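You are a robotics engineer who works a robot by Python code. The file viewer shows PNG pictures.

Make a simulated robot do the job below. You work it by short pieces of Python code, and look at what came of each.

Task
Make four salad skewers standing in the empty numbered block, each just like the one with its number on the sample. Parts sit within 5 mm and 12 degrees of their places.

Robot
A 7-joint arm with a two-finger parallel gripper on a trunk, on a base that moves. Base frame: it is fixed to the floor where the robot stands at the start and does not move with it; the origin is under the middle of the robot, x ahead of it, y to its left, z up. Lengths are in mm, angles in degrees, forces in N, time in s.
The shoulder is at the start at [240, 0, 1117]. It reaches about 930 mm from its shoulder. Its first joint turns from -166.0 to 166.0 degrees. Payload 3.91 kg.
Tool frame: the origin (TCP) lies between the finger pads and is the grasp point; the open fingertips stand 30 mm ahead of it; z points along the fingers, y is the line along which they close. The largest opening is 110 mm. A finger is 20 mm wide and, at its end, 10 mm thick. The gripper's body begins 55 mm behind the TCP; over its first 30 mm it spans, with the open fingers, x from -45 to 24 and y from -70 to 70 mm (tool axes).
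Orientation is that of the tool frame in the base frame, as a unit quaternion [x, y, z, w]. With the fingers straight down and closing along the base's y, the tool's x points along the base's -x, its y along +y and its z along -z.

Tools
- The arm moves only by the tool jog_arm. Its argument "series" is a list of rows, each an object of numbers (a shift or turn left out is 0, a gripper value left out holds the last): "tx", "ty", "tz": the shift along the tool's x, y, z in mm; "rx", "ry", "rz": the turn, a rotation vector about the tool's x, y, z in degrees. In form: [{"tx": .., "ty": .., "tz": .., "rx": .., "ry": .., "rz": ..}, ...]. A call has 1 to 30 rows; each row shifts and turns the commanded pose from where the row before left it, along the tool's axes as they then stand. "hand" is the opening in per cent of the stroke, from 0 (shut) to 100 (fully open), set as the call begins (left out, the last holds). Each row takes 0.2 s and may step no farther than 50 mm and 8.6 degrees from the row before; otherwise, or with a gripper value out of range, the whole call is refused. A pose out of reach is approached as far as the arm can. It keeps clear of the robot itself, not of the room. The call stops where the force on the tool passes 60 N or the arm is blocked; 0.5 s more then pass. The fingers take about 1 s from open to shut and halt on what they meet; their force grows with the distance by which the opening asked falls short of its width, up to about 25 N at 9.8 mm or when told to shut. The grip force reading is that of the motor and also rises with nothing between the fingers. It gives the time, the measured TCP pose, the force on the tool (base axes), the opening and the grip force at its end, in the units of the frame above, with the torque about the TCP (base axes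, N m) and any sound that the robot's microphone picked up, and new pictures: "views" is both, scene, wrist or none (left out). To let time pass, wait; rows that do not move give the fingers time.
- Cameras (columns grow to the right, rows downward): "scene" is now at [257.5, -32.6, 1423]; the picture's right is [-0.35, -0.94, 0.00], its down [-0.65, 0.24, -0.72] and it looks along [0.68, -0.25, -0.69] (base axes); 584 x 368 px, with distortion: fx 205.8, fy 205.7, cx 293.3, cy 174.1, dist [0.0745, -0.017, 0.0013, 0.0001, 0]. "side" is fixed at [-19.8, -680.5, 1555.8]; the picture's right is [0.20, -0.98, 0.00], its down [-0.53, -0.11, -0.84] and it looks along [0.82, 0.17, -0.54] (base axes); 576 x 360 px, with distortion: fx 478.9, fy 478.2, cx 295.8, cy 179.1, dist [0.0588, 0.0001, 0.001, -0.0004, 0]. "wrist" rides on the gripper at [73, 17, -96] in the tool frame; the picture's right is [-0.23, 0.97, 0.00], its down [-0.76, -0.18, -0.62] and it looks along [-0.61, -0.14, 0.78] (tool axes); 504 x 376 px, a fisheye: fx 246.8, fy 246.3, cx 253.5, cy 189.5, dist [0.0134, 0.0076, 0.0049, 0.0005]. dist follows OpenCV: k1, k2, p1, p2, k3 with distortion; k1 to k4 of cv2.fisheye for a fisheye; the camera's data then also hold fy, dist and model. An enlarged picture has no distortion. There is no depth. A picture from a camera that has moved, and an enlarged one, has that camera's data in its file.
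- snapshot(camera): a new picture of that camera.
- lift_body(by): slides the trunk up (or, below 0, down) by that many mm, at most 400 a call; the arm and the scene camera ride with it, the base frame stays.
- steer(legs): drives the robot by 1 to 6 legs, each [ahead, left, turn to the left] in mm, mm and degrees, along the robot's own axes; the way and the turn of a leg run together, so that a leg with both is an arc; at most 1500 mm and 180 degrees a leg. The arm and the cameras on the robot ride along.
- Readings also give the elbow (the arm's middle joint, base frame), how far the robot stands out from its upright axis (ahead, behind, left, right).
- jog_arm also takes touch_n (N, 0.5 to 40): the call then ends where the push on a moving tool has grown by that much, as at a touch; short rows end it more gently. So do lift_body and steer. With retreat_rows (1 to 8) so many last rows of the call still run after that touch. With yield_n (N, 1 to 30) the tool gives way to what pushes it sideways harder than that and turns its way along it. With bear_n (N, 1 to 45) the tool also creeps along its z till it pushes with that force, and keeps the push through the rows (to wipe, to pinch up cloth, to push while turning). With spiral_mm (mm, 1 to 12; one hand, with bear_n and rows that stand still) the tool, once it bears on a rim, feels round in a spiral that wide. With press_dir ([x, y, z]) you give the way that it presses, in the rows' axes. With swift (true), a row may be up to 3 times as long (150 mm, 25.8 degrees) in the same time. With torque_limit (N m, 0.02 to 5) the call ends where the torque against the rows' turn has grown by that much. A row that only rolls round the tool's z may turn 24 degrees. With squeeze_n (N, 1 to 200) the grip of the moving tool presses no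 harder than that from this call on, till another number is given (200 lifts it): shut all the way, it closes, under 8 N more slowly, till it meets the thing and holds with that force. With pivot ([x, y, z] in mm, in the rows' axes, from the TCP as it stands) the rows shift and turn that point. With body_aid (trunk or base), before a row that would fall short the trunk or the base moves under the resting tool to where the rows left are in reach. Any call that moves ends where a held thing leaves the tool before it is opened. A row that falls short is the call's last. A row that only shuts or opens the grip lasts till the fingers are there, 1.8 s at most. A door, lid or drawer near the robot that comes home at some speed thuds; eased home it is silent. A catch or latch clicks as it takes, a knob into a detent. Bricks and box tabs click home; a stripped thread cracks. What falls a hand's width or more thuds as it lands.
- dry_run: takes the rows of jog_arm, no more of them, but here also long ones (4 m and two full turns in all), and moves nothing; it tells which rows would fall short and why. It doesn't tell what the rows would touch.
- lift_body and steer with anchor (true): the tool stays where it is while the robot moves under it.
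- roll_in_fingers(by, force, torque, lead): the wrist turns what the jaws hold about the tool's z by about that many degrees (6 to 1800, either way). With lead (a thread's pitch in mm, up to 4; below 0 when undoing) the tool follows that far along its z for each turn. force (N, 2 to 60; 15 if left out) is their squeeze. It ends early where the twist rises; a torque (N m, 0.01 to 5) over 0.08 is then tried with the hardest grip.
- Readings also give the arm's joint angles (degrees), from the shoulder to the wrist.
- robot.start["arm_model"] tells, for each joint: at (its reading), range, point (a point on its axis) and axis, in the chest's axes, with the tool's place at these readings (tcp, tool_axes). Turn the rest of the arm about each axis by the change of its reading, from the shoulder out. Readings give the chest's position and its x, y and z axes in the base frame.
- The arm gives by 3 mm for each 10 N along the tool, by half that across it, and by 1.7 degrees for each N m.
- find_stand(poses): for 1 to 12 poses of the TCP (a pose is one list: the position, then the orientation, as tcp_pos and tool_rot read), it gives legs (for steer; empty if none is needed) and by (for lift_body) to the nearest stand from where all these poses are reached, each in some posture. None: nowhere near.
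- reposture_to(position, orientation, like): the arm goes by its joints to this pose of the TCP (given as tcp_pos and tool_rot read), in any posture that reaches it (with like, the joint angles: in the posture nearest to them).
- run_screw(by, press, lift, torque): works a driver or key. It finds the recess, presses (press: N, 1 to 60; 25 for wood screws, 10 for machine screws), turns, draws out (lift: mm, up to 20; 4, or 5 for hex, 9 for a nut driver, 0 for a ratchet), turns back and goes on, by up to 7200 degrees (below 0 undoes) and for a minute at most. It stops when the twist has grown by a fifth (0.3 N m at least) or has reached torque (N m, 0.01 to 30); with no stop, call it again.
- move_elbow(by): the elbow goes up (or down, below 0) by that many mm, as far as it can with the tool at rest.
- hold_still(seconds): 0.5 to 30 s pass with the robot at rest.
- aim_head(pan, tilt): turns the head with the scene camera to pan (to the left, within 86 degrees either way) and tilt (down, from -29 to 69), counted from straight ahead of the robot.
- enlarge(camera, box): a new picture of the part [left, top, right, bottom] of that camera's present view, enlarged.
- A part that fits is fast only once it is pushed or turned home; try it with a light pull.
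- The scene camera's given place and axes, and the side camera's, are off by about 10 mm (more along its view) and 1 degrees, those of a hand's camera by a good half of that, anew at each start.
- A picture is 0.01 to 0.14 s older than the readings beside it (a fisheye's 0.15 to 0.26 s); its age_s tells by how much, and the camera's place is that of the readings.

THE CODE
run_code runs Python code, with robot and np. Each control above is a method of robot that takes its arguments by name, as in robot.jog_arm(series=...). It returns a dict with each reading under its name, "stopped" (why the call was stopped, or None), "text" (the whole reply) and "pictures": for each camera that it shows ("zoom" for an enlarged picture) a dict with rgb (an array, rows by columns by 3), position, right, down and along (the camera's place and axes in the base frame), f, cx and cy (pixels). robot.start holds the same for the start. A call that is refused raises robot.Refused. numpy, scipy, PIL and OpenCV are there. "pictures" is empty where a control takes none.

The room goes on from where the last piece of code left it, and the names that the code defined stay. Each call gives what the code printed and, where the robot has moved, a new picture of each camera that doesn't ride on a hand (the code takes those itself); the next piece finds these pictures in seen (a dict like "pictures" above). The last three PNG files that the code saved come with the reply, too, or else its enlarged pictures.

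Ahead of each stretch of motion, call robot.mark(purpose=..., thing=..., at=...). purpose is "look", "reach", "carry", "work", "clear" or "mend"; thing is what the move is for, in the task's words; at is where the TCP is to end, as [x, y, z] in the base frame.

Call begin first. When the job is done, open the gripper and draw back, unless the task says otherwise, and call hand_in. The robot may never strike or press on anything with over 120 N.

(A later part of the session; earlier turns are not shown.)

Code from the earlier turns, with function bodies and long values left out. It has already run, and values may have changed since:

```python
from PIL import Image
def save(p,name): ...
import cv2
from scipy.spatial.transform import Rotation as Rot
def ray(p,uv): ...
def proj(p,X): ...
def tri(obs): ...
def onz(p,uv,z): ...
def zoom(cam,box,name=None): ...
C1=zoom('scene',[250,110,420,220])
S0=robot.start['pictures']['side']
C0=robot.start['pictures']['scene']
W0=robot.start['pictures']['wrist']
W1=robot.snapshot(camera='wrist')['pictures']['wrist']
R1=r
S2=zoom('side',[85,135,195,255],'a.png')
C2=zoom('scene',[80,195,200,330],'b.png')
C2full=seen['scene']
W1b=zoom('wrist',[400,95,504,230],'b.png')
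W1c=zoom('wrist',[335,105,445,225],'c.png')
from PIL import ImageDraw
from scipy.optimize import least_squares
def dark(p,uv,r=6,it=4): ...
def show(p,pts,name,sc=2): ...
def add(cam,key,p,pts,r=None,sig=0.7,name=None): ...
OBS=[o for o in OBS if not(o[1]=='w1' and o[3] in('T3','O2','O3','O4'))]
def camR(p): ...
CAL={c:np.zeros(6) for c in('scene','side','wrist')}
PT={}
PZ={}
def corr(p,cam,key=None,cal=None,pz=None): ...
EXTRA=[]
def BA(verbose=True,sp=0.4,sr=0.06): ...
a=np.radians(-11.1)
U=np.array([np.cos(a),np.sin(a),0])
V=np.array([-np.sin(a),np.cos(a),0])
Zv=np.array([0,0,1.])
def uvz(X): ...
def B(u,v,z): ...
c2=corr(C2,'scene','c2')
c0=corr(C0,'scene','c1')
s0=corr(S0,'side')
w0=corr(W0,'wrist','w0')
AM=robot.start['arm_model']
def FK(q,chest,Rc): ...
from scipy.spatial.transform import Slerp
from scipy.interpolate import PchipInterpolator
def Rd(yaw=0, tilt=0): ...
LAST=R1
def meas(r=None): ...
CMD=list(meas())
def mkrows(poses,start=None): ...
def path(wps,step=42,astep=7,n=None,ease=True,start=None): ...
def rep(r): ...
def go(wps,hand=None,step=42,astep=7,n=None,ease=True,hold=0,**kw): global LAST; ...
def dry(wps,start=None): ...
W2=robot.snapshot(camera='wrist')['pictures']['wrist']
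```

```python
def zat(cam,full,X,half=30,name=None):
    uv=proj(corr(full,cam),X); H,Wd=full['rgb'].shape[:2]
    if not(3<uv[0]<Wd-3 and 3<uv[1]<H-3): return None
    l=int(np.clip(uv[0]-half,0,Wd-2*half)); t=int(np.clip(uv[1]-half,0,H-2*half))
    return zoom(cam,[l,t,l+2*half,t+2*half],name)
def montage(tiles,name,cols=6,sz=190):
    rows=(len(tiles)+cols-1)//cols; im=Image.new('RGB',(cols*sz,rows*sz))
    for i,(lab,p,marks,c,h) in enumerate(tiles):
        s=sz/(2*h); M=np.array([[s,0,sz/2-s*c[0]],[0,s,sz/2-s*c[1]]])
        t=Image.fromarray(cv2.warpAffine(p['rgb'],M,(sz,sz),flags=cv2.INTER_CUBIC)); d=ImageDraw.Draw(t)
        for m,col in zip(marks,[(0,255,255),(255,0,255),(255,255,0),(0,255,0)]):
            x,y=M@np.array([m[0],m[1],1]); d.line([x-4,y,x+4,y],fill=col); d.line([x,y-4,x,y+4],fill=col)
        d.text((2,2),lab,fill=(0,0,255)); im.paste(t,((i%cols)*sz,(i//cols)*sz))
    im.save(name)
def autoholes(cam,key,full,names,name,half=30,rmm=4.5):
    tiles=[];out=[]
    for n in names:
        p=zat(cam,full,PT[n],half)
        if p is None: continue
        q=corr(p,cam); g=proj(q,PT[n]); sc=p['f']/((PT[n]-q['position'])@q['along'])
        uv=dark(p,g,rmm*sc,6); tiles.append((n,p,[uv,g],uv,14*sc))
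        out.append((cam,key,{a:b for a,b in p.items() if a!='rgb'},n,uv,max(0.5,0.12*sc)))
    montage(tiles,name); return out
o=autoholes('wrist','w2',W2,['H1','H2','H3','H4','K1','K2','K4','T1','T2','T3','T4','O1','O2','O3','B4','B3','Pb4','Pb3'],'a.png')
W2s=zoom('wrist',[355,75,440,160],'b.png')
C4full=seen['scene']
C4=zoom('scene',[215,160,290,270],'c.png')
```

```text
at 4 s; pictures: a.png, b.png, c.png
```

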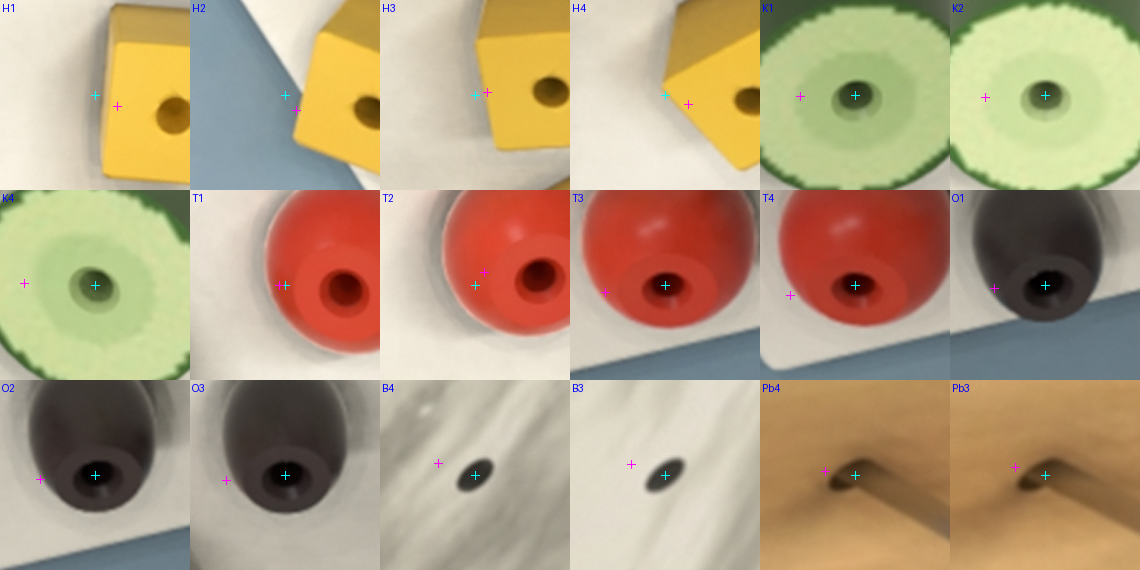

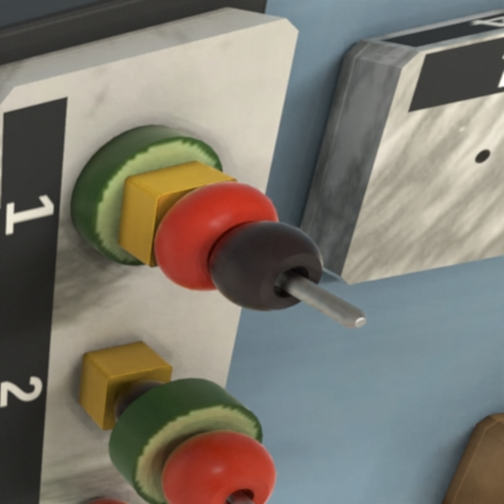

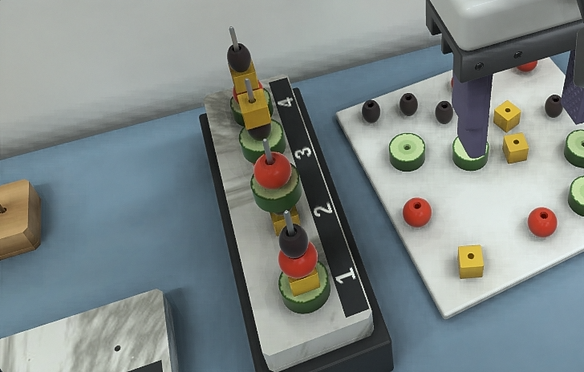

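```python
OBS+=[x for x in o if x[3] in('K1','K2','K4','T3','T4','O1','O2','O3','B4','B3','Pb4','Pb3')]
add('wrist','w2',W2s,dict(St1=(360,321)),sig=2)
BA(verbose=1)
o=autoholes('wrist','w2',W2,['H1','H2','H3','H4','T1','T2'],'a.png')
o2=autoholes('scene','c4',C4full,['H1','H2','K1','K3','K4','T1','T2','B4'],'b.png',half=20)
o3=autoholes('side','s',seen['side'],['H1','H2','H3','H4','K1','K2','K3','K4','T1','T2','T3','T4','B2','B3','B4'],'c.png',half=30)
```

```text
scene [-1.36  0.46  1.   -7.52 -2.19 26.81] +- [0.25 0.23 0.18 3.75 3.77 4.62]
side [ 0.16 -0.81 -0.2   5.2  -2.06 -2.02] +- [0.24 0.2  0.17 3.84 4.37 4.14]
wrist [ 0.77  0.96 -0.1   8.35  5.29  6.04] +- [0.21 0.18 0.16 3.21 3.13 4.53]
c1 [ 0.04  0.   -0.02 -0.09  0.16  0.11]
c2 [-0.03  0.01  0.02  0.09 -0.17 -0.12]
w0 [ 0.1   0.09  0.05 -0.2   0.45 -0.4 ]
w1 [-0.03 -0.05 -0.06  0.63  0.05 -0.12]
w2 [-0.08 -0.01  0.01 -0.44 -0.48  0.53]
rms 0.3873075914354813 []
at 4 s; pictures: a.png, b.png, c.png
```

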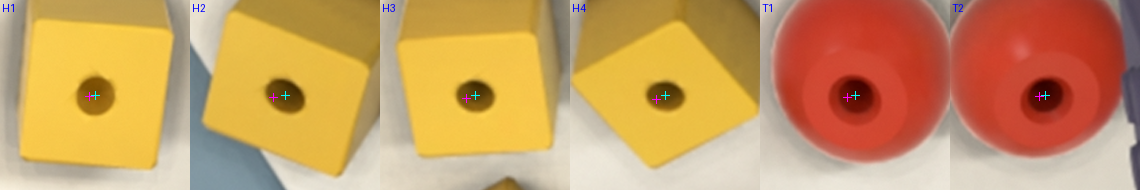

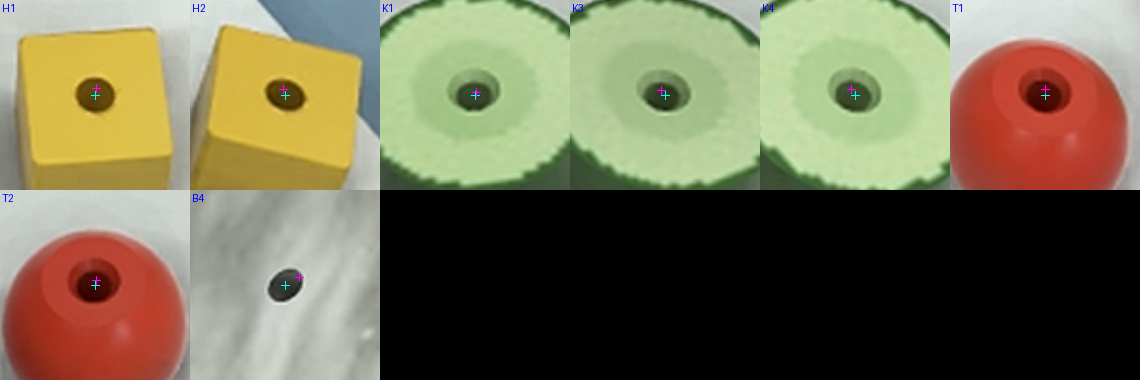

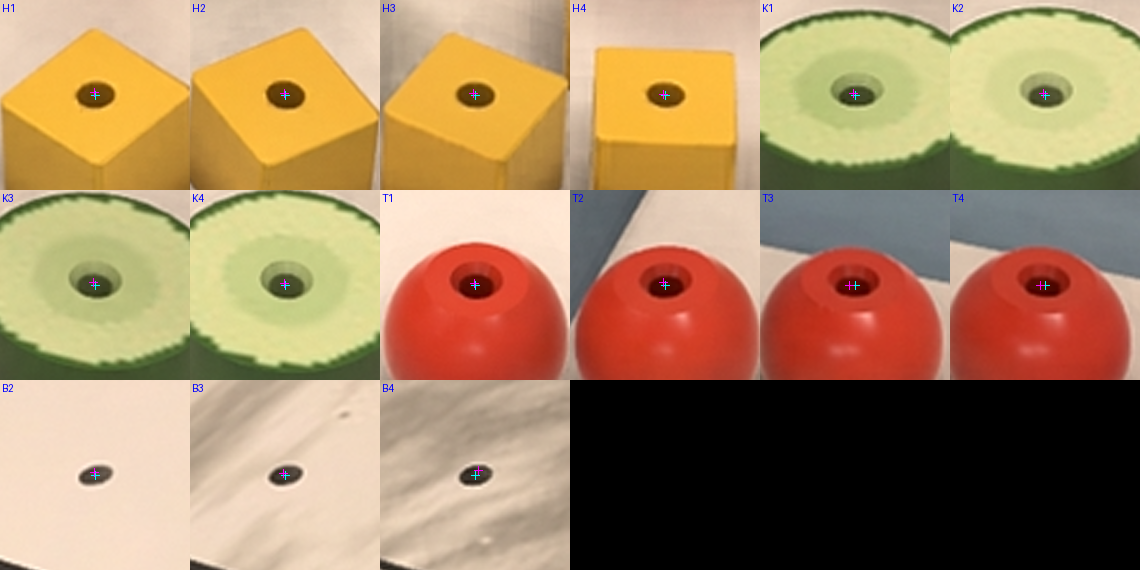

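```python
OBS=[x for x in OBS if not(x[1]=='s' and x[3] in [y[3] for y in o3])]
OBS+=o+o2+o3
F2l=zoom('wrist',[150,135,220,205],'a.png'); F2r=zoom('wrist',[285,115,355,185],'b.png')
Sg=zoom('side',[195,115,300,215],'c.png')
```

```text
at 4 s; pictures: a.png, b.png, c.png
```

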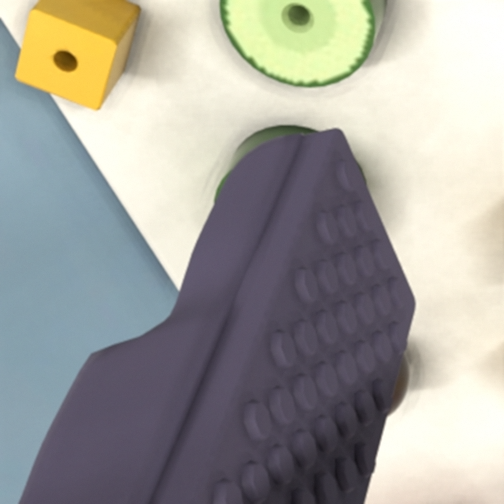

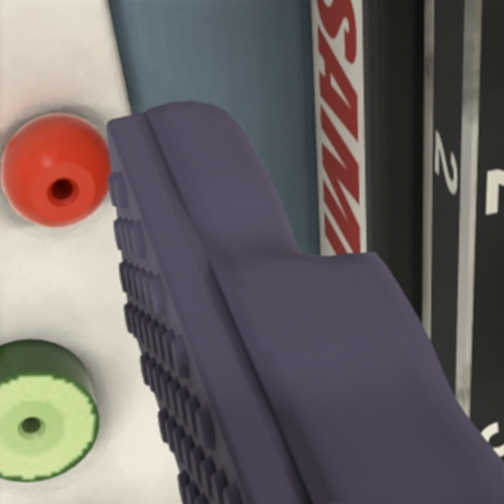

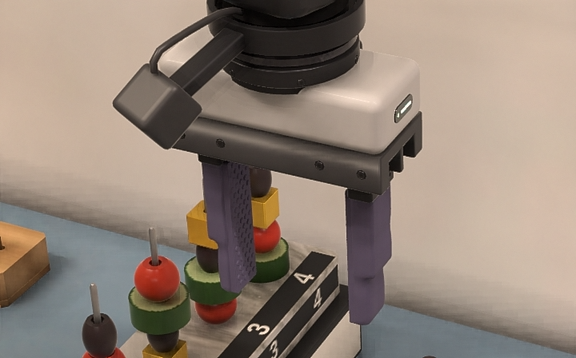

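```python
def relcam(p,r):
    t,R=meas(r); return R.T@(p['position']-t),R.T@camR(p)
L=[relcam(W0,robot.start),relcam(W1,R1),relcam(W2,LAST)]
for t,R in L: print(t,Rot.from_matrix(R).as_rotvec(degrees=True))
Tc=np.mean([l[0] for l in L],0); Rc_=Rot.from_matrix([l[1] for l in L]).mean().as_matrix()
def nrm(p,uv):
    d=camR(p).T@ray(p,uv); return d[:2]/d[2]
FING=[(nrm(F2l,(341,129)),1,-1,59.6),(nrm(F2l,(415,305)),-1,-1,59.6),(nrm(F2r,(108,122)),1,1,59.6),(nrm(W1c,(37,127)),1,1,109.9),(nrm(W1c,(38,215)),-1,1,109.9)]
FS={c:0. for c in CAL}; FG=np.array([10,0.5,30.]); BO=np.zeros(3); PRE={'c1','w0'}
def corr(p,cam,key=None):
    cal=CAL[cam]
    R=camR(p); pos=p['position']+R@cal[3:]; R=R@Rot.from_rotvec(np.radians(cal[:3])).as_matrix()
    if key in PZ: pz=PZ[key]; R=Rot.from_rotvec(np.radians(pz[:3])).as_matrix()@R; pos=pos+pz[3:]
    if key in PRE: Rz=Rot.from_rotvec([0,0,np.radians(BO[2])]).as_matrix(); R=Rz@R; pos=Rz@pos+np.array([BO[0],BO[1],0])
    q=dict(p); q.update(position=pos,right=R[:,0],down=R[:,1],along=R[:,2],f=p['f']*(1+FS[cam]/100),fy=p.get('fy',p['f'])*(1+FS[cam]/100)); return q
def BA(verbose=1,sp=0.5,sr=0.08,sf=0.5,sb=2):
    names=sorted({o[3] for o in OBS if len({q[1] for q in OBS if q[3]==o[3]})>1})
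    obs=[o for o in OBS if o[3] in names]
    keys=sorted({o[1] for o in obs if o[0]!='side'}); cams=['scene','side','wrist']
    for n in names:
        if n not in PT: PT[n]=tri([(corr(o[2],o[0]),o[4]) for o in obs if o[3]==n])[0]
    R0=np.array([camR(o[2]) for o in obs]); P0=np.array([o[2]['position'] for o in obs])
    n0=np.array([nrm(o[2],o[4]) for o in obs]); wt=np.array([o[2]['f']/o[5] for o in obs])
    ci=np.array([cams.index(o[0]) for o in obs]); ki=np.array([keys.index(o[1]) if o[1] in keys else len(keys) for o in obs]); pi=np.array([names.index(o[3]) for o in obs]); pre=np.array([o[1] in PRE for o in obs])
    nk=len(keys)
    def un(x): return x[:18].reshape(3,6),x[18:21],x[21:24],x[24:27],x[27:27+6*nk].reshape(nk,6),x[27+6*nk:].reshape(-1,3)
    pri=np.array([[1,1,1,8,8,15],[1,1,1,8,8,15],[.6,.6,.6,4,4,6]])
    fn=np.array([a[0] for a in FING]); fsx=np.array([a[1:] for a in FING])
    def f(x,raw=False):
        c,fs,fg,bo,k,X=un(x); k2=np.vstack([k,np.zeros(6)])
        Rc=Rot.from_rotvec(np.radians(c[:,:3])).as_matrix(); Rk=Rot.from_rotvec(np.radians(k2[:,:3])).as_matrix()
        R=Rk[ki]@R0@Rc[ci]; P=P0+np.einsum('nij,nj->ni',R0,c[ci,3:])+k2[ki,3:]
        Rz=Rot.from_rotvec([0,0,np.radians(bo[2])]).as_matrix(); R[pre]=Rz@R[pre]; P[pre]=P[pre]@Rz.T+np.array([bo[0],bo[1],0])
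        v=np.einsum('nji,nj->ni',R,X[pi]-P); e=(v[:,:2]/v[:,2:]*(1+fs[ci,None]/100)-n0)*wt[:,None]
        Xf=np.stack([fsx[:,0]*fg[0],fsx[:,1]*(fsx[:,2]/2+fg[1]),np.full(len(fsx),fg[2])],1)
        v=(Xf-Tc-Rc_@c[2,3:])@(Rc_@Rc[2]); ef=(v[:,:2]/v[:,2:]*(1+fs[2]/100)-fn)*v[:,2:]/0.35
        if raw: return e,ef*.35
        e=e/np.sqrt(np.sqrt(1+(e**2).sum(1,keepdims=True)/6))
        ex=[g(dict(zip(names,X))) for g in EXTRA]
        return np.concatenate([e.ravel(),ef.ravel(),(c/pri).ravel(),fs/sf,(fg-[10,.5,30])/[1,1,.7],bo/[sb,sb,sb/10],(k/np.array([sr]*3+[sp]*3)).ravel()]+ex)
    x0=np.concatenate([CAL[c] for c in cams]+[[FS[c] for c in cams],FG,BO]+[PZ.get(k,np.zeros(6)) for k in keys]+[PT[n] for n in names])
    s=least_squares(f,x0,method='lm')
    c,fs,fg,bo,k,X=un(s.x); sd=un(np.sqrt(np.diag(np.linalg.inv(s.jac.T@s.jac))))
    for i,n in enumerate(cams): CAL[n]=c[i];FS[n]=fs[i]
    FG[:]=fg;BO[:]=bo
    for i,n in enumerate(keys): PZ[n]=k[i]
    for i,n in enumerate(names): PT[n]=X[i]
    e,ef=f(s.x,True)
    if verbose:
        for i,n in enumerate(cams): print(n,c[i],'+-',sd[0][i],'f%',fs[i].round(2))
        print('fing',fg,ef.ravel(),'base',bo,'cost',s.cost,'cam in tool',Tc+Rc_@c[2,3:])
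        for i,n in enumerate(keys): print(n,k[i])
        print('rms',np.sqrt((e**2).mean()),[(o[1],o[3],ee.round(1)) for o,ee in zip(obs,e) if np.linalg.norm(ee)>2.5])
        if verbose>1:
            for i,n in enumerate(names): print(n,uvz(X[i]),sd[-1][i].round(1))
BA(2)
```

```text
[ 71.61  16.   -95.64] [-27.38 -34.57  98.72]
[ 71.89  16.05 -95.7 ] [-27.3  -34.49  98.76]
[ 71.83  16.86 -94.85] [-27.38 -34.47  98.78]
scene [-1.04  0.9   1.29 -1.12  0.45 27.5 ] +- [0.24 0.23 0.18 2.16 2.1  3.2 ] f% -0.26
side [  0.2   -0.17  -0.1    1.74   2.44 -10.93] +- [0.24 0.2  0.18 3.02 3.6  5.23] f% -0.02
wrist [0.55 0.39 0.29 0.99 2.09 3.86] +- [0.23 0.19 0.16 0.53 0.76 1.92] f% -0.19
fing [ 9.06  0.5  29.95] [ 0.04  0.07 -0.2  -0.78  0.02 -0.01  0.23 -0.13 -0.12  0.85] base [-3.27  6.01  0.04] cost 31.659170122665664 cam in tool [ 67.62  16.35 -93.67]
c1 [ 0.   -0.04 -0.04 -0.02  0.11  0.3 ]
c2 [ 0.01  0.03  0.   -0.18  0.03  0.03]
c4 [ 0.    0.01  0.03  0.2  -0.15 -0.35]
w0 [ 0.08  0.09  0.03 -0.18  0.27 -0.33]
w1 [ 0.02  0.   -0.    0.16  0.36 -0.1 ]
w2 [-0.14 -0.07  0.03  0.04 -0.6   0.45]
rms 0.26565096465801796 []
B2 [805.5 110.2 840.8] [2.7 2.3 3. ]
B3 [804.3  46.  840.1] [2.1 1.9 2.6]
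B4 [803.1 -18.4 839.6] [2.  1.7 2.5]
H1 [ 774.1 -315.5  834.3] [1.7 1.1 2.3]
H2 [ 792.8 -509.1  832.3] [1.9 1.1 2.4]
H3 [ 873.8 -410.7  833.3] [2.  1.2 2.4]
H4 [ 915.3 -421.5  833.2] [2.1 1.2 2.5]
K1 [ 911.2 -306.   829.7] [2.1 1.3 2.5]
K2 [ 888.3 -366.6  828.7] [2.  1.2 2.5]
K3 [ 848.7 -476.4  827.9] [2.  1.2 2.5]
K4 [ 796.3 -450.9  827.9] [1.9 1.1 2.4]
O1 [ 974.3 -288.3  836.2] [2.5 1.4 2.8]
O2 [ 968.3 -329.2  836.3] [2.4 1.4 2.8]
O3 [ 943.6 -360.8  835.7] [2.3 1.3 2.7]
O4 [ 907.7 -474.9  834.9] [2.3 1.3 2.7]
Pb1 [976.6 180.1 842.7] [3.9 3.2 3.7]
Pb2 [976.3 143.6 842. ] [3.9 3.  3.7]
Pb3 [976.7 106.9 841.3] [3.2 2.7 3.4]
Pb4 [976.   69.7 841. ] [3.3 2.6 3.4]
Pt2 [987.9 145.8 945. ] [5.3 3.2 4.4]
Pt3 [972.3 107.8 945.6] [4.9 2.9 4.1]
Pt4 [970.2  69.6 946.5] [3.2 2.4 3.1]
St1 [ 764.7 -172.3 1004.4] [1.5 1.1 2.2]
St2 [ 827.8 -172.7 1004.5] [2.  1.3 2.3]
St3 [ 892.5 -171.9 1003.6] [2.3 1.4 2.5]
T1 [ 785.2 -394.4  836. ] [1.8 1.  2.3]
T2 [ 838.5 -289.2  837. ] [1.9 1.2 2.3]
T3 [ 975.8 -397.2  835.8] [2.3 1.4 2.6]
T4 [ 982.2 -478.7  835.1] [2.4 1.4 2.7]
at 4 s; pictures: none, as the robot has not moved
```

```python
def level(P):
    out=[]
    for g in(['B1','B2','B3','B4'],['H1','H2','H3','H4'],['K1','K2','K3','K4'],['T1','T2','T3','T4'],['O1','O2','O3','O4'],['Pb1','Pb2','Pb3','Pb4'],['St1','St2','St3','St4']):
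        z=np.array([P[n][2] for n in g if n in P]); out+=list((z-z.mean())/0.3)
    return np.array(out)
EXTRA[:]=[level]
go([(B(790,-160,1090),Rd()),(B(850,10,1060),Rd())],hand=22)
W3=robot.snapshot(camera='wrist')['pictures']['wrist']; save(W3,'w.png'); R3=LAST
```

```text
t 6.3 uvz [ 849.2    9.4 1060.4] meas-cmd [-0.8 -0.6  0.4] [ 0.11 -0.01  0.04] F [-1.2, 0.9, 0.1] w 21.6 0.0 stop None q [-79.7, 103.1, 74.8, 115.9, 71.3, 97.4, 141.0]
   > joints allow a turn about the tool's z of: [30.0, -80.0]
at 6 s; pictures: scene, side, w.png
```

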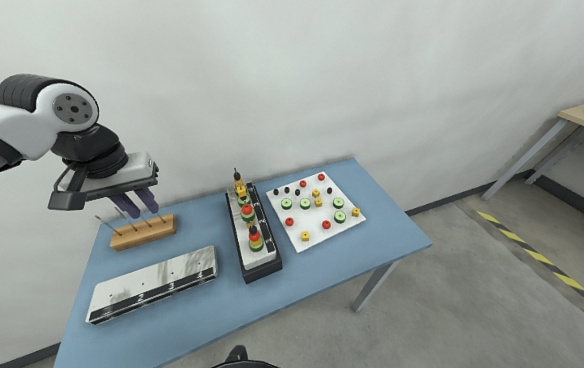

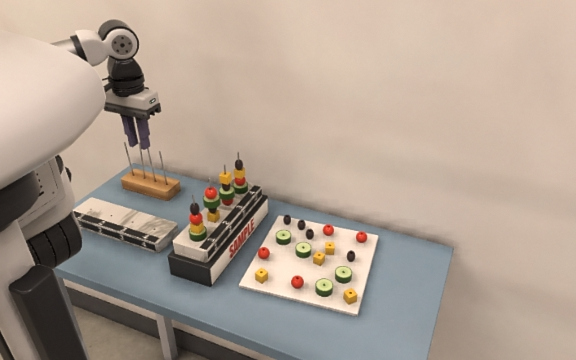

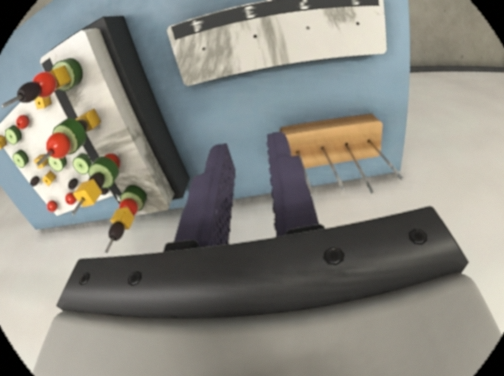

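```python
PT['B1']=PT['B2']+(PT['B2']-PT['B3'])
C5full=seen['scene']; S5full=seen['side']
o=autoholes('wrist','w3',W3,['B1','B2','B3','B4','H3','K1','K2','K4','T3','T4'],'a.png',rmm=7)
W3p=zoom('wrist',[290,110,410,200],'b.png')
W3s=zoom('wrist',[50,100,160,260],'c.png')
```

```text
at 6 s; pictures: a.png, b.png, c.png
```

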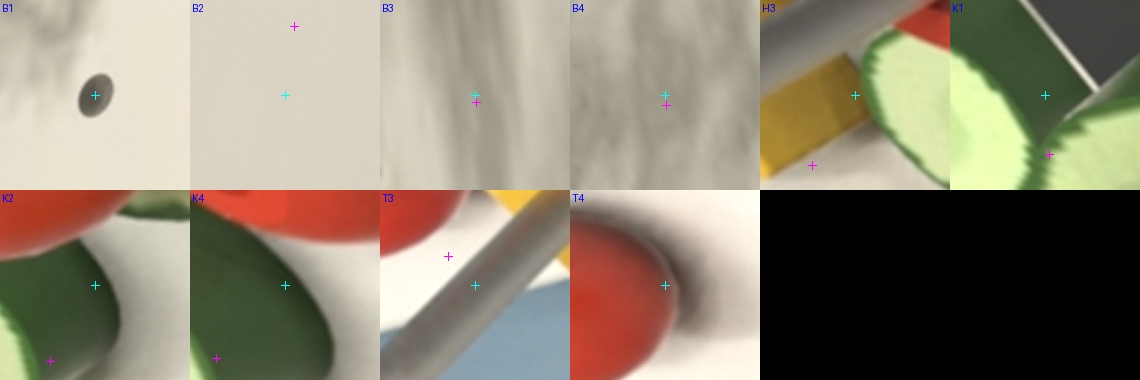

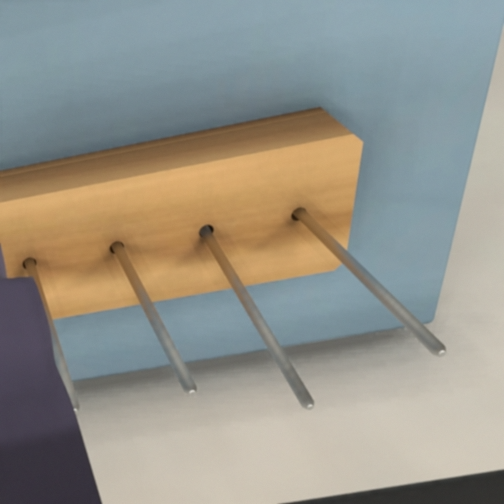

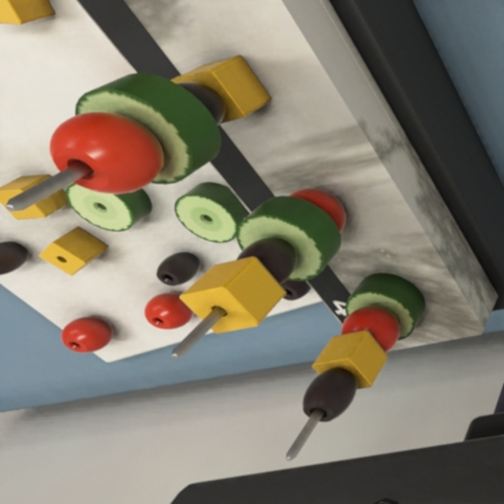

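```python
def holes_at(cam,key,pts,name,half=30,r=25,sig=1.0):
    tiles=[];out=[]
    full={'wrist':W3,'scene':C5full,'side':S5full}[cam]; H,Wd=full['rgb'].shape[:2]
    for n,uv in pts.items():
        l=int(np.clip(uv[0]-half,0,Wd-2*half)); t=int(np.clip(uv[1]-half,0,H-2*half))
        p=zoom(cam,[l,t,l+2*half,t+2*half]); g=proj(p,full['position']+300*ray(full,uv))
        q=dark(p,g,r,6); tiles.append((n,p,[q,g],q,3*r))
        out.append((cam,key,{a:b for a,b in p.items() if a!='rgb'},n,q,sig))
    montage(tiles,name); return out
o=holes_at('wrist','w3',dict(B4=(204,48),B3=(255,36),B2=(308,27),B1=(357,23)),'a.png')
for x in o: print(x[3],uvz(onz(corr(x[2],'wrist'),x[4],840)))
OBS+=o
add('wrist','w3',W3p,dict(Pb4=(30,263),Pb3=(117,248),Pb2=(206,231),Pb1=(298,214),Pt4=(77,407),Pt3=(192,390),Pt2=(310,405),Pt1=(442,352)),sig=1.5)
add('wrist','w3',W3s,dict(St2=(10,206),St3=(175,355),St4=(289,457),K2=(101,207),K1=(206,217),H4=(63,258),T4=(75,337)),sig=1.5)
BA(2)
o2=autoholes('scene','c5',C5full,['B1','B2','B3','B4','H1','H2','H3','H4'],'b.png',half=20)
o3=autoholes('side','s',S5full,['B1'],'c.png',half=30)
```

```text
B4 [792.9 -35.5 840. ]
B3 [793.9  28.4 840. ]
B2 [795.3  92.7 840. ]
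B1 [796.5 157.2 840. ]
scene [-0.89  1.02  0.83  5.03  3.35 36.28] +- [0.16 0.13 0.1  1.37 1.67 2.75] f% -0.24
side [ 0.01 -0.12 -0.57 -0.71 -0.66  6.31] +- [0.1  0.11 0.1  1.97 2.03 4.61] f% 0.29
wrist [ 0.35  0.26 -0.12  1.52  1.76  3.31] +- [0.16 0.09 0.09 0.29 0.65 1.89] f% -0.06
fing [ 9.11  0.57 29.92] [ 0.01 -0.26 -0.28 -1.09  0.08  0.06  0.31  0.12 -0.13  1.17] base [-0.56  1.03 -0.04] cost 111.04815786385433 cam in tool [ 68.09  17.   -93.9 ]
c1 [-0.02  0.   -0.06  0.08 -0.31  0.01]
c2 [ 0.02  0.    0.02 -0.28  0.1   0.2 ]
c4 [ 0.01 -0.    0.02  0.27  0.2  -0.24]
w0 [ 0.1   0.08  0.06 -0.12  0.38 -0.36]
w1 [ 0.03 -0.07  0.    1.44  1.53 -0.35]
w2 [-0.25  0.14 -0.03 -2.46 -2.95  1.22]
w3 [ 0.05 -0.12  0.08  1.06  1.05 -0.47]
rms 0.5655837501390553 [('w3', 'T4', array([-0.4,  5.5]))]
B1 [797.  153.1 849.3] [1.2 0.9 1.9]
B2 [796.2  90.8 849.4] [1.2 0.8 1.9]
B3 [795.2  28.5 849.3] [1.2 0.7 1.9]
B4 [794.6 -33.3 849.2] [1.2 0.7 1.9]
H1 [ 767.8 -320.6  845.7] [1.3 0.6 1.9]
H2 [ 786.6 -508.2  845.4] [1.5 0.8 1.9]
H3 [ 864.8 -412.6  845.5] [1.5 0.7 1.9]
H4 [ 905.  -422.9  845.5] [1.6 0.7 1.9]
K1 [ 900.6 -311.   841. ] [1.5 0.7 1.9]
K2 [ 878.6 -369.9  840.7] [1.5 0.7 1.9]
K3 [ 840.7 -476.3  840.7] [1.5 0.8 1.9]
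K4 [ 789.8 -451.9  840.7] [1.4 0.7 1.9]
O1 [ 961.4 -293.7  847.5] [1.6 0.7 2. ]
O2 [ 956.  -333.3  847.5] [1.6 0.7 2. ]
O3 [ 932.1 -363.9  847.5] [1.6 0.7 2. ]
O4 [ 897.9 -474.6  847.5] [1.7 0.9 2. ]
Pb1 [964.6 162.4 848. ] [1.7 1.1 2.1]
Pb2 [964.1 126.3 848. ] [1.6 1.  2.1]
Pb3 [963.4  90.  847.9] [1.5 1.  2.1]
Pb4 [962.9  53.9 847.9] [1.5 0.9 2.1]
Pt1 [970.1 171.8 939.6] [11.   5.3 10.8]
Pt2 [974.8 128.2 948.6] [2.8 1.2 2.9]
Pt3 [958.9  90.7 950. ] [2.2 0.9 2.6]
Pt4 [956.6  54.5 951.4] [1.6 0.8 2.1]
St1 [ 758.3 -180.3 1009.4] [1.1 0.7 1.8]
St2 [ 819.5 -180.7 1009.4] [1.  0.7 1.8]
St3 [ 881.6 -180.2 1009.4] [1.1 0.8 1.8]
St4 [ 943.3 -179.4 1009.4] [1.4 1.3 1.8]
T1 [ 778.9 -397.1  847.9] [1.3 0.7 1.9]
T2 [ 830.1 -295.   848.1] [1.3 0.6 1.9]
T3 [ 963.4 -399.1  847.9] [1.6 0.8 2. ]
T4 [ 969.8 -478.   847.9] [1.7 0.9 2. ]
at 6 s; pictures: a.png, b.png, c.png
```

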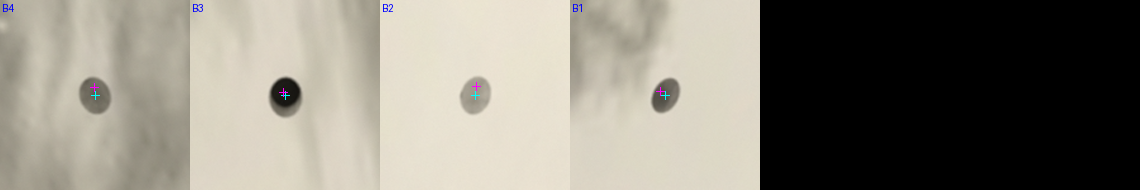

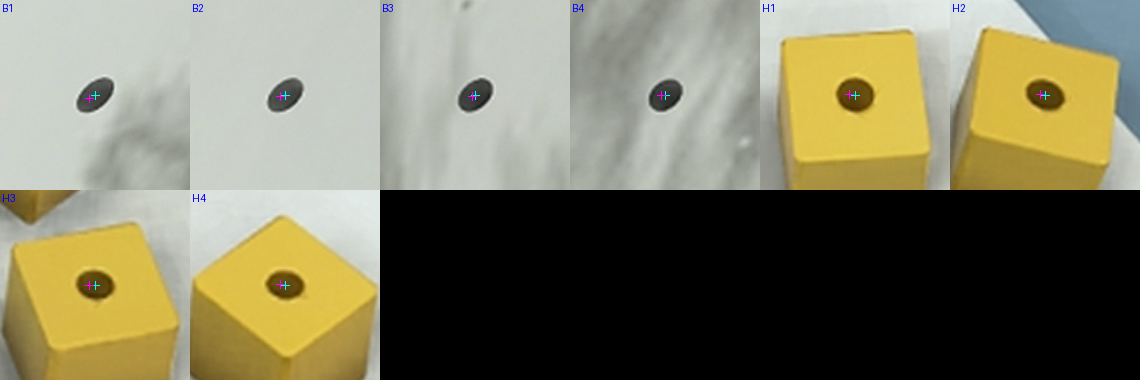

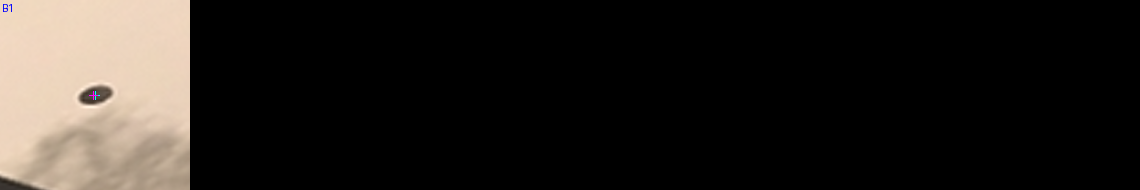

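```python
OBS+=o2+o3
OBS=[x for x in OBS if not(x[1]=='w3' and x[3]=='T4')]
for k in ['w0','w1','w2','w3','c1','c2','c4','c5']:
    ps=np.array([x[2]['position'] for x in OBS if x[1]==k]); al=np.array([x[2]['along'] for x in OBS if x[1]==k]); print(k,ps.mean(0),ps.std(0),al.std(0)*1000)
BA(1,sp=4,sr=0.08)
print()
BA(1,sp=0.5,sr=0.6)
print()
BA(1,sp=0.5,sr=0.08,sf=3,sb=20)
```

```text
w0 [ 306.  -376.9 1228.9] [0. 0. 0.] [0. 0. 0.]
w1 [ 416.3 -596.6 1227.6] [0. 0. 0.] [0. 0. 0.]
w2 [ 579.5 -433.8 1190. ] [0. 0. 0.] [0. 0. 0.]
w3 [ 766.2 -122.4 1156.5] [0. 0. 0.] [0. 0. 0.]
c1 [ 257.5  -32.6 1423. ] [0. 0. 0.] [0. 0. 0.]
c2 [ 434.  -249.8 1422.9] [0. 0. 0.] [0. 0. 0.]
c4 [ 434.1 -249.9 1424.9] [0. 0. 0.] [0. 0. 0.]
c5 [ 433.8 -250.  1422.4] [0. 0. 0.] [0. 0. 0.]
scene [-0.93  1.4   1.19  3.47  1.09 32.07] +- [0.17 0.18 0.15 3.02 2.99 4.31] f% -0.22
side [ 0.05  0.35 -0.32 -6.36 -0.32  3.61] +- [0.12 0.2  0.13 3.52 2.77 6.76] f% -0.03
wrist [ 0.32 -0.24  0.24  2.6   1.69  2.76] +- [0.17 0.16 0.16 0.41 0.67 1.93] f% -0.28
fing [ 9.13  0.81 29.95] [ 0.02  0.16 -0.12 -0.79  0.03 -0.03  0.17 -0.17 -0.08  0.84] base [ 0.12  0.89 -0.03] cost 27.929973032505913 cam in tool [ 68.22  18.14 -94.29]
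c1 [ 0.    0.02 -0.02  0.66  0.72 -0.01]
c2 [ 0.   -0.03 -0.   -0.69 -0.75 -0.45]
c4 [ 0.    0.01  0.    0.4  -0.79 -0.71]
c5 [-0.01  0.    0.    0.3  -0.55 -0.59]
w0 [ 0.02  0.01  0.   -0.2   2.83 -2.7 ]
w1 [ 0.03  0.02 -0.03 -0.7   2.17  1.81]
w2 [-0.05 -0.    0.04 -4.48 -5.53  2.28]
w3 [-0.02 -0.01  0.03  4.77  0.28  0.46]
rms 0.2773545703844761 []

scene [-0.63  0.89  0.76  4.92  4.86 36.78] +- [0.33 0.31 0.31 1.43 1.76 2.75] f% -0.49
side [ 0.08  0.03 -0.68 -2.82 -0.6   5.31] +- [0.11 0.14 0.13 2.29 2.15 4.68] f% 0.11
wrist [0.17 0.21 0.44 1.35 1.3  2.32] +- [0.29 0.26 0.18 0.72 0.87 1.93] f% 0.08
fing [ 9.14  0.77 29.92] [ 0.04  0.21 -0.11 -0.71  0.08 -0.05  0.16 -0.21 -0.15  0.77] base [ 0.7  -0.73 -0.  ] cost 83.58608974722831 cam in tool [ 69.08  17.05 -94.39]
c1 [ 0.03  0.17 -0.17  0.05 -0.07  0.  ]
c2 [ 0.02  0.02 -0.1  -0.27  0.    0.19]
c4 [ 0.    0.02 -0.09  0.21  0.1  -0.18]
c5 [ 0.02  0.   -0.07  0.03 -0.05 -0.05]
w0 [ 0.13  0.29  0.45 -0.    0.03 -0.02]
w1 [-0.29  0.    0.46  1.17  1.42 -0.48]
w2 [-0.61  0.26  0.44 -1.84 -2.45  1.34]
w3 [-0.14 -0.29  0.61  0.65  1.01 -0.79]
rms 0.5126775892877073 []

scene [-0.98  1.02  0.83  5.01  2.62 37.3 ] +- [0.18 0.13 0.09 1.31 1.69 3.19] f% -0.52
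side [-0.04 -0.19 -0.52  0.13 -1.45  0.48] +- [0.12 0.12 0.11 2.13 2.19 7.34] f% 0.83
wrist [ 0.46  0.25 -0.1   1.52  1.99  3.67] +- [0.19 0.09 0.09 0.29 0.69 1.94] f% -0.33
fing [ 9.1   0.58 29.94] [ 0.02 -0.23 -0.27 -1.05  0.09  0.06  0.3   0.1  -0.13  1.14] base [ 0.16  2.04 -0.1 ] cost 105.60869686075799 cam in tool [ 67.69  16.91 -93.77]
c1 [-0.04  0.01 -0.05  0.08 -0.37 -0.01]
c2 [ 0.02  0.    0.   -0.27  0.08  0.18]
c4 [ 0.01 -0.    0.01  0.2   0.16 -0.17]
c5 [ 0.02 -0.01  0.03  0.07  0.11 -0.04]
w0 [ 0.1   0.07  0.06 -0.08  0.37 -0.32]
w1 [ 0.03 -0.07  0.01  1.44  1.53 -0.34]
w2 [-0.24  0.15 -0.02 -2.52 -2.97  1.3 ]
w3 [ 0.06 -0.11  0.06  1.07  1.09 -0.6 ]
rms 0.4540252934862858 []
at 6 s; pictures: none, as the robot has not moved
```

```python
BA(2,sp=4,sr=0.4)
def fingpts(t,R,w):
    return {f'{sx}{sy}':t+R@np.array([sx*FG[0],sy*(w/2+FG[1]),30]) for sx in(1,-1) for sy in(1,-1)}
def crop(p,marks,c,h,sz=500): return ('',p,marks,c,h)
Sg3=zoom('side',[105,100,175,160]); Cg3=zoom('scene',[95,170,175,230])
t2=np.array([*B(724.0,-331.2,1095.2)]); 
tiles=[]
for p,cam,key,t,R,w in[(Sg,'side','s',t2,Rd(),59.6),(C4,'scene','c4',t2,Rd(),59.6),(Sg3,'side','s',*meas(),21.6),(Cg3,'scene','c5',*meas(),21.6)]:
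    q=corr(p,cam,key); m=[proj(q,x) for x in fingpts(t,R,w).values()]; c=np.mean(m,0); sc=p['f']/((t-q['position'])@q['along'])
    tiles.append((key,p,m,c,50*sc))
montage(tiles,'a.png',cols=2,sz=520)
```

```text
scene [-0.85  1.26  1.04  3.84  2.02 32.15] +- [0.26 0.28 0.26 3.13 3.08 4.36] f% -0.23
side [ 0.05  0.27 -0.44 -5.37 -0.27  3.86] +- [0.12 0.23 0.16 3.82 2.87 6.89] f% -0.06
wrist [ 0.32 -0.12  0.37  2.25  1.66  2.67] +- [0.25 0.24 0.18 0.63 0.8  1.93] f% -0.24
fing [ 9.13  0.81 29.94] [ 0.03  0.24 -0.1  -0.72  0.04 -0.05  0.15 -0.23 -0.1   0.76] base [0.19 0.5  0.02] cost 24.773348253890713 cam in tool [ 68.38  17.82 -94.34]
c1 [-0.    0.14 -0.13  0.98  0.8   0.35]
c2 [ 0.02 -0.12 -0.03 -1.7  -0.92 -1.18]
c4 [ 0.01  0.07 -0.05  0.74 -0.77 -0.55]
c5 [-0.    0.04 -0.05  0.47 -0.41 -0.57]
w0 [ 0.11  0.12  0.11 -0.22  1.22 -1.43]
w1 [-0.13  0.16  0.13  0.28  2.12  2.02]
w2 [-0.25  0.03  0.22 -4.31 -4.94  1.74]
w3 [-0.23 -0.06  0.25  3.78  1.53 -0.3 ]
rms 0.2577299403342236 []
B1 [800.2 153.7 848.8] [3.6 3.8 3.8]
B2 [798.9  91.2 848.8] [3.5 3.4 3.8]
B3 [797.5  28.7 848.8] [3.3 3.1 3.8]
B4 [796.3 -33.7 848.7] [3.2 2.8 3.8]
H1 [ 766.9 -322.6  846.5] [2.8 2.3 3.8]
H2 [ 784.4 -510.8  846.4] [2.9 3.  3.8]
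H3 [ 863.5 -415.5  846.5] [3.2 2.7 3.8]
H4 [ 903.8 -426.1  846.5] [3.4 2.9 3.8]
K1 [ 900.3 -313.8  841.9] [3.4 2.5 3.9]
K2 [ 877.7 -372.7  841.7] [3.3 2.6 3.9]
K3 [ 839.  -479.2  841.7] [3.1 2.9 3.9]
K4 [ 788.  -454.4  841.7] [2.9 2.7 3.9]
O1 [ 961.4 -296.8  848.5] [3.8 2.6 3.9]
O2 [ 955.8 -336.6  848.6] [3.8 2.7 3.9]
O3 [ 931.5 -367.1  848.6] [3.6 2.7 3.9]
O4 [ 896.5 -478.   848.6] [3.5 3.1 3.9]
Pb1 [968.2 161.4 848. ] [4.6 3.9 4. ]
Pb2 [967.5 125.3 848. ] [4.5 3.7 4. ]
Pb3 [966.8  89.4 848.1] [4.4 3.5 4. ]
Pb4 [966.   53.1 848. ] [4.3 3.4 3.9]
Pt1 [968.5 167.5 945.4] [11.4  6.3 10.7]
Pt2 [978.1 127.7 948.9] [5.1 3.8 4. ]
Pt3 [962.2  90.3 950.1] [4.6 3.5 3.8]
Pt4 [960.8  54.2 950.3] [4.3 3.3 3.5]
St1 [ 758.3 -181.6 1010.1] [2.7 2.3 3.1]
St2 [ 820.4 -181.8 1010.1] [2.9 2.4 3.1]
St3 [ 882.9 -181.8 1010.1] [3.3 2.5 3.1]
St4 [ 945.3 -181.7 1010.1] [3.7 2.8 3.1]
T1 [ 777.4 -399.4  848.9] [2.8 2.5 3.8]
T2 [ 829.6 -297.2  849. ] [3.1 2.4 3.8]
T3 [ 962.7 -402.6  848.9] [3.8 2.9 3.8]
T4 [ 968.6 -481.9  849. ] [3.8 3.3 3.8]
at 6 s; pictures: a.png
```

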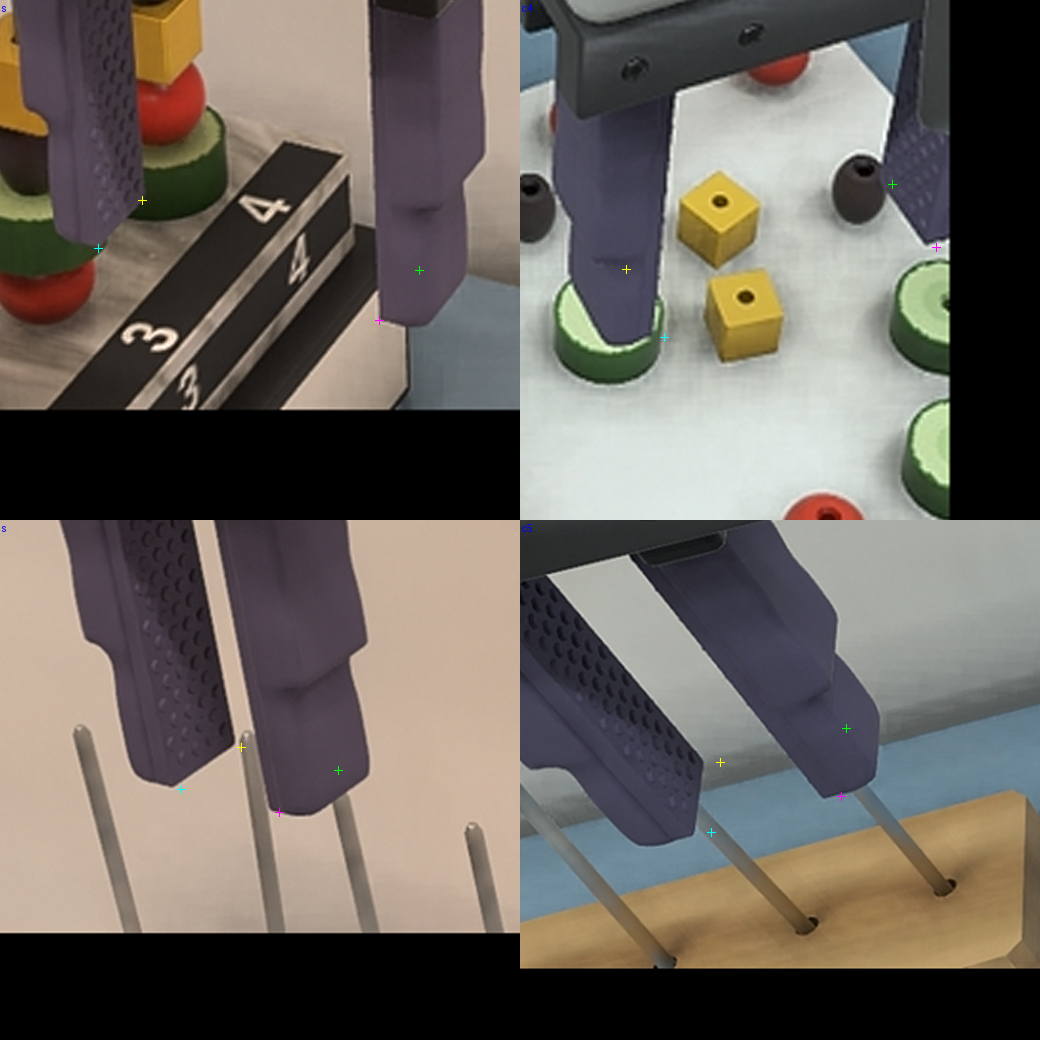

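```python
LAST=robot.hold_still(seconds=0.5); rep(LAST)
W3old=W3
W3=robot.snapshot(camera='wrist')['pictures']['wrist']
print(W3['position'],W3old['position'])
o=holes_at('wrist','w4',dict(B4=(204,48),B3=(255,36),B2=(308,27),B1=(357,23)),'a.png')
for x in o: print(x[3],uvz(onz(corr(x[2],'wrist'),x[4],840)))
W4p=zoom('wrist',[290,110,410,200],'b.png')
W4s=zoom('wrist',[50,100,160,260],'c.png')
```

```text
t 6.8 uvz [ 849.3    8.9 1060.5] meas-cmd [-0.7 -1.1  0.5] [ 0.11 -0.01  0.04] F [0.1, -0.3, 0.1] w 21.6 0.1 stop None q [-79.7, 103.1, 74.8, 115.9, 71.3, 97.4, 140.9]
   > mean force: [-0.05, 0.28, -0.11]
[ 766.2 -122.8 1157.1] [ 766.2 -122.4 1156.5]
B4 [792.1 -38.6 840. ]
B3 [793.5  25.8 840. ]
B2 [795.4  90.3 840. ]
B1 [797.  154.9 840. ]
at 7 s; pictures: scene, side, a.png, b.png, c.png
```

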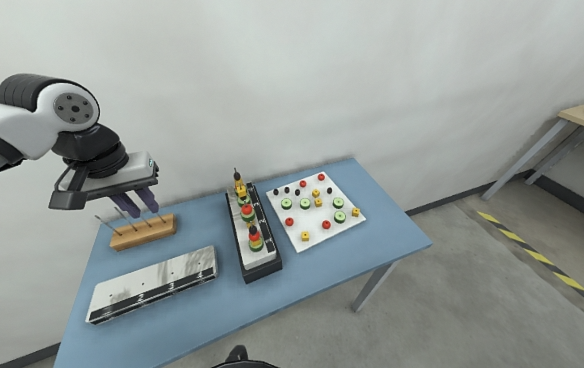

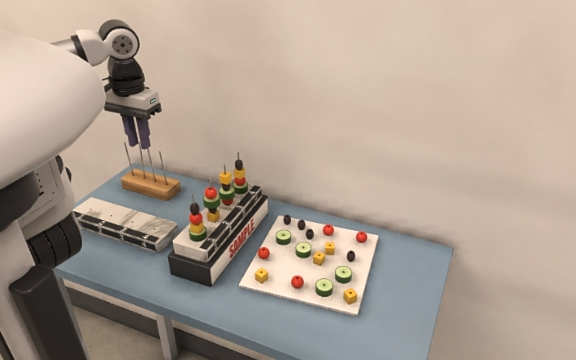

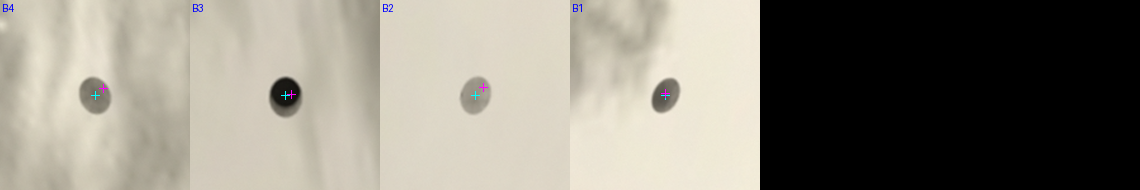

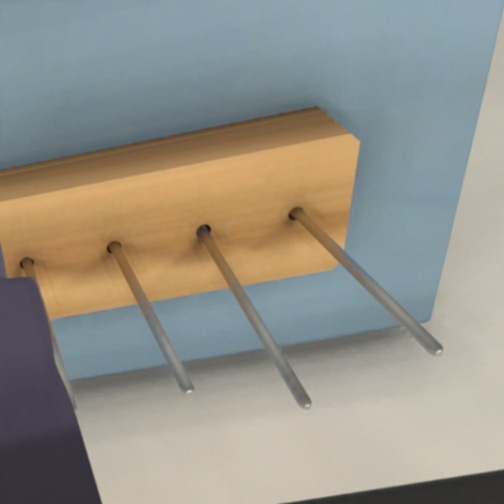

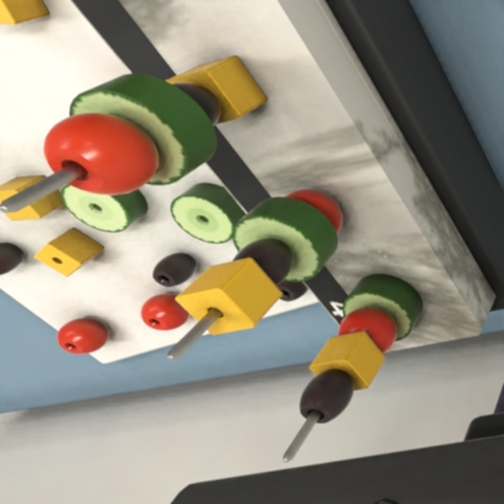

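```python
import inspect
SP={'w1':6,'w2':10,'w3':4,'c2':3,'c4':1,'c5':1}
def BA(verbose=1,sp=0.4,sr=0.06,sf=0.3,sb=1):
    names=sorted({o[3] for o in OBS if len({q[1] for q in OBS if q[3]==o[3]})>1})
    obs=[o for o in OBS if o[3] in names]
    keys=sorted({o[1] for o in obs if o[0]!='side'}); cams=['scene','side','wrist']
    for n in names:
        if n not in PT: PT[n]=tri([(corr(o[2],o[0]),o[4]) for o in obs if o[3]==n])[0]
    R0=np.array([camR(o[2]) for o in obs]); P0=np.array([o[2]['position'] for o in obs])
    n0=np.array([nrm(o[2],o[4]) for o in obs]); wt=np.array([o[2]['f']/o[5] for o in obs])
    ci=np.array([cams.index(o[0]) for o in obs]); ki=np.array([keys.index(o[1]) if o[1] in keys else len(keys) for o in obs]); pi=np.array([names.index(o[3]) for o in obs]); pre=np.array([o[1] in PRE for o in obs])
    nk=len(keys); ks=np.array([[sr*(3 if k in SP and SP[k]>2 else 1)]*3+[SP.get(k,sp)]*3 for k in keys])
    def un(x): return x[:18].reshape(3,6),x[18:21],x[21:24],x[24:27],x[27:27+6*nk].reshape(nk,6),x[27+6*nk:].reshape(-1,3)
    pri=np.array([[1,1,1,8,8,25],[1,1,1,8,8,25],[.6,.6,.6,4,4,10]])
    fn=np.array([a[0] for a in FING]); fsx=np.array([a[1:] for a in FING])
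    def f(x,raw=False):
        c,fs,fg,bo,k,X=un(x); k2=np.vstack([k,np.zeros(6)])
        Rc=Rot.from_rotvec(np.radians(c[:,:3])).as_matrix(); Rk=Rot.from_rotvec(np.radians(k2[:,:3])).as_matrix()
        R=Rk[ki]@R0@Rc[ci]; P=P0+np.einsum('nij,nj->ni',R0,c[ci,3:])+k2[ki,3:]
        Rz=Rot.from_rotvec([0,0,np.radians(bo[2])]).as_matrix(); R[pre]=Rz@R[pre]; P[pre]=P[pre]@Rz.T+np.array([bo[0],bo[1],0])
        v=np.einsum('nji,nj->ni',R,X[pi]-P); e=(v[:,:2]/v[:,2:]*(1+fs[ci,None]/100)-n0)*wt[:,None]
        Xf=np.stack([fsx[:,0]*fg[0],fsx[:,1]*(fsx[:,2]/2+fg[1]),np.full(len(fsx),fg[2])],1)
        v=(Xf-Tc-Rc_@c[2,3:])@(Rc_@Rc[2]); ef=(v[:,:2]/v[:,2:]*(1+fs[2]/100)-fn)*v[:,2:]/0.3
        if raw: return e,ef*.3
        e=e/np.sqrt(np.sqrt(1+(e**2).sum(1,keepdims=True)/6))
        ex=[g(dict(zip(names,X),_fg=fg)) for g in EXTRA]
        return np.concatenate([e.ravel(),ef.ravel(),(c/pri).ravel(),fs/sf,(fg-[10,.5,30])/[1,1,.7],bo/[sb,sb,sb/10],(k/ks).ravel()]+ex)
    x0=np.concatenate([CAL[c] for c in cams]+[[FS[c] for c in cams],FG,BO]+[PZ.get(k,np.zeros(6)) for k in keys]+[PT[n] for n in names])
    s=least_squares(f,x0,method='lm')
    c,fs,fg,bo,k,X=un(s.x); sd=un(np.sqrt(np.diag(np.linalg.inv(s.jac.T@s.jac))))
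    for i,n in enumerate(cams): CAL[n]=c[i];FS[n]=fs[i]
    FG[:]=fg;BO[:]=bo
    for i,n in enumerate(keys): PZ[n]=k[i]
    for i,n in enumerate(names): PT[n]=X[i]
    e,ef=f(s.x,True)
    if verbose:
        for i,n in enumerate(cams): print(n,c[i],'+-',sd[0][i],'f%',fs[i].round(2))
        print('fing',fg,ef.ravel(),'base',bo,'cost',s.cost,'cam in tool',Tc+Rc_@c[2,3:])
        print({n:k[i].round(1).tolist() for i,n in enumerate(keys)})
        print('rms',np.sqrt((e**2).mean()),[(o[1],o[3],ee.round(1)) for o,ee in zip(obs,e) if np.linalg.norm(ee)>2.5])
        if verbose>1:
            for i,n in enumerate(names): print(n,uvz(X[i]),sd[-1][i].round(1))
OBS+=o
add('wrist','w4',W4p,dict(Pb4=(27,263),Pb3=(114,247),Pb2=(204,231),Pb1=(296,213),Pt3=(189,390),Pt2=(307,405),Pt1=(438,351)),sig=1.5)
add('wrist','w4',W4s,dict(St2=(2,208),St3=(170,356),St4=(286,459),K2=(95,207),K1=(202,218),H4=(58,259)),sig=1.5)
C6full=seen['scene']
Sg4=zoom('side',[110,125,170,170]); Cg4=zoom('scene',[110,185,170,223]); 
Fl=zoom('wrist',[195,125,305,200]);
show(Sg4,{},'a.png');show(Cg4,{},'b.png');show(Fl,{},'c.png')
```

```text
at 7 s; pictures: a.png, b.png, c.png
```

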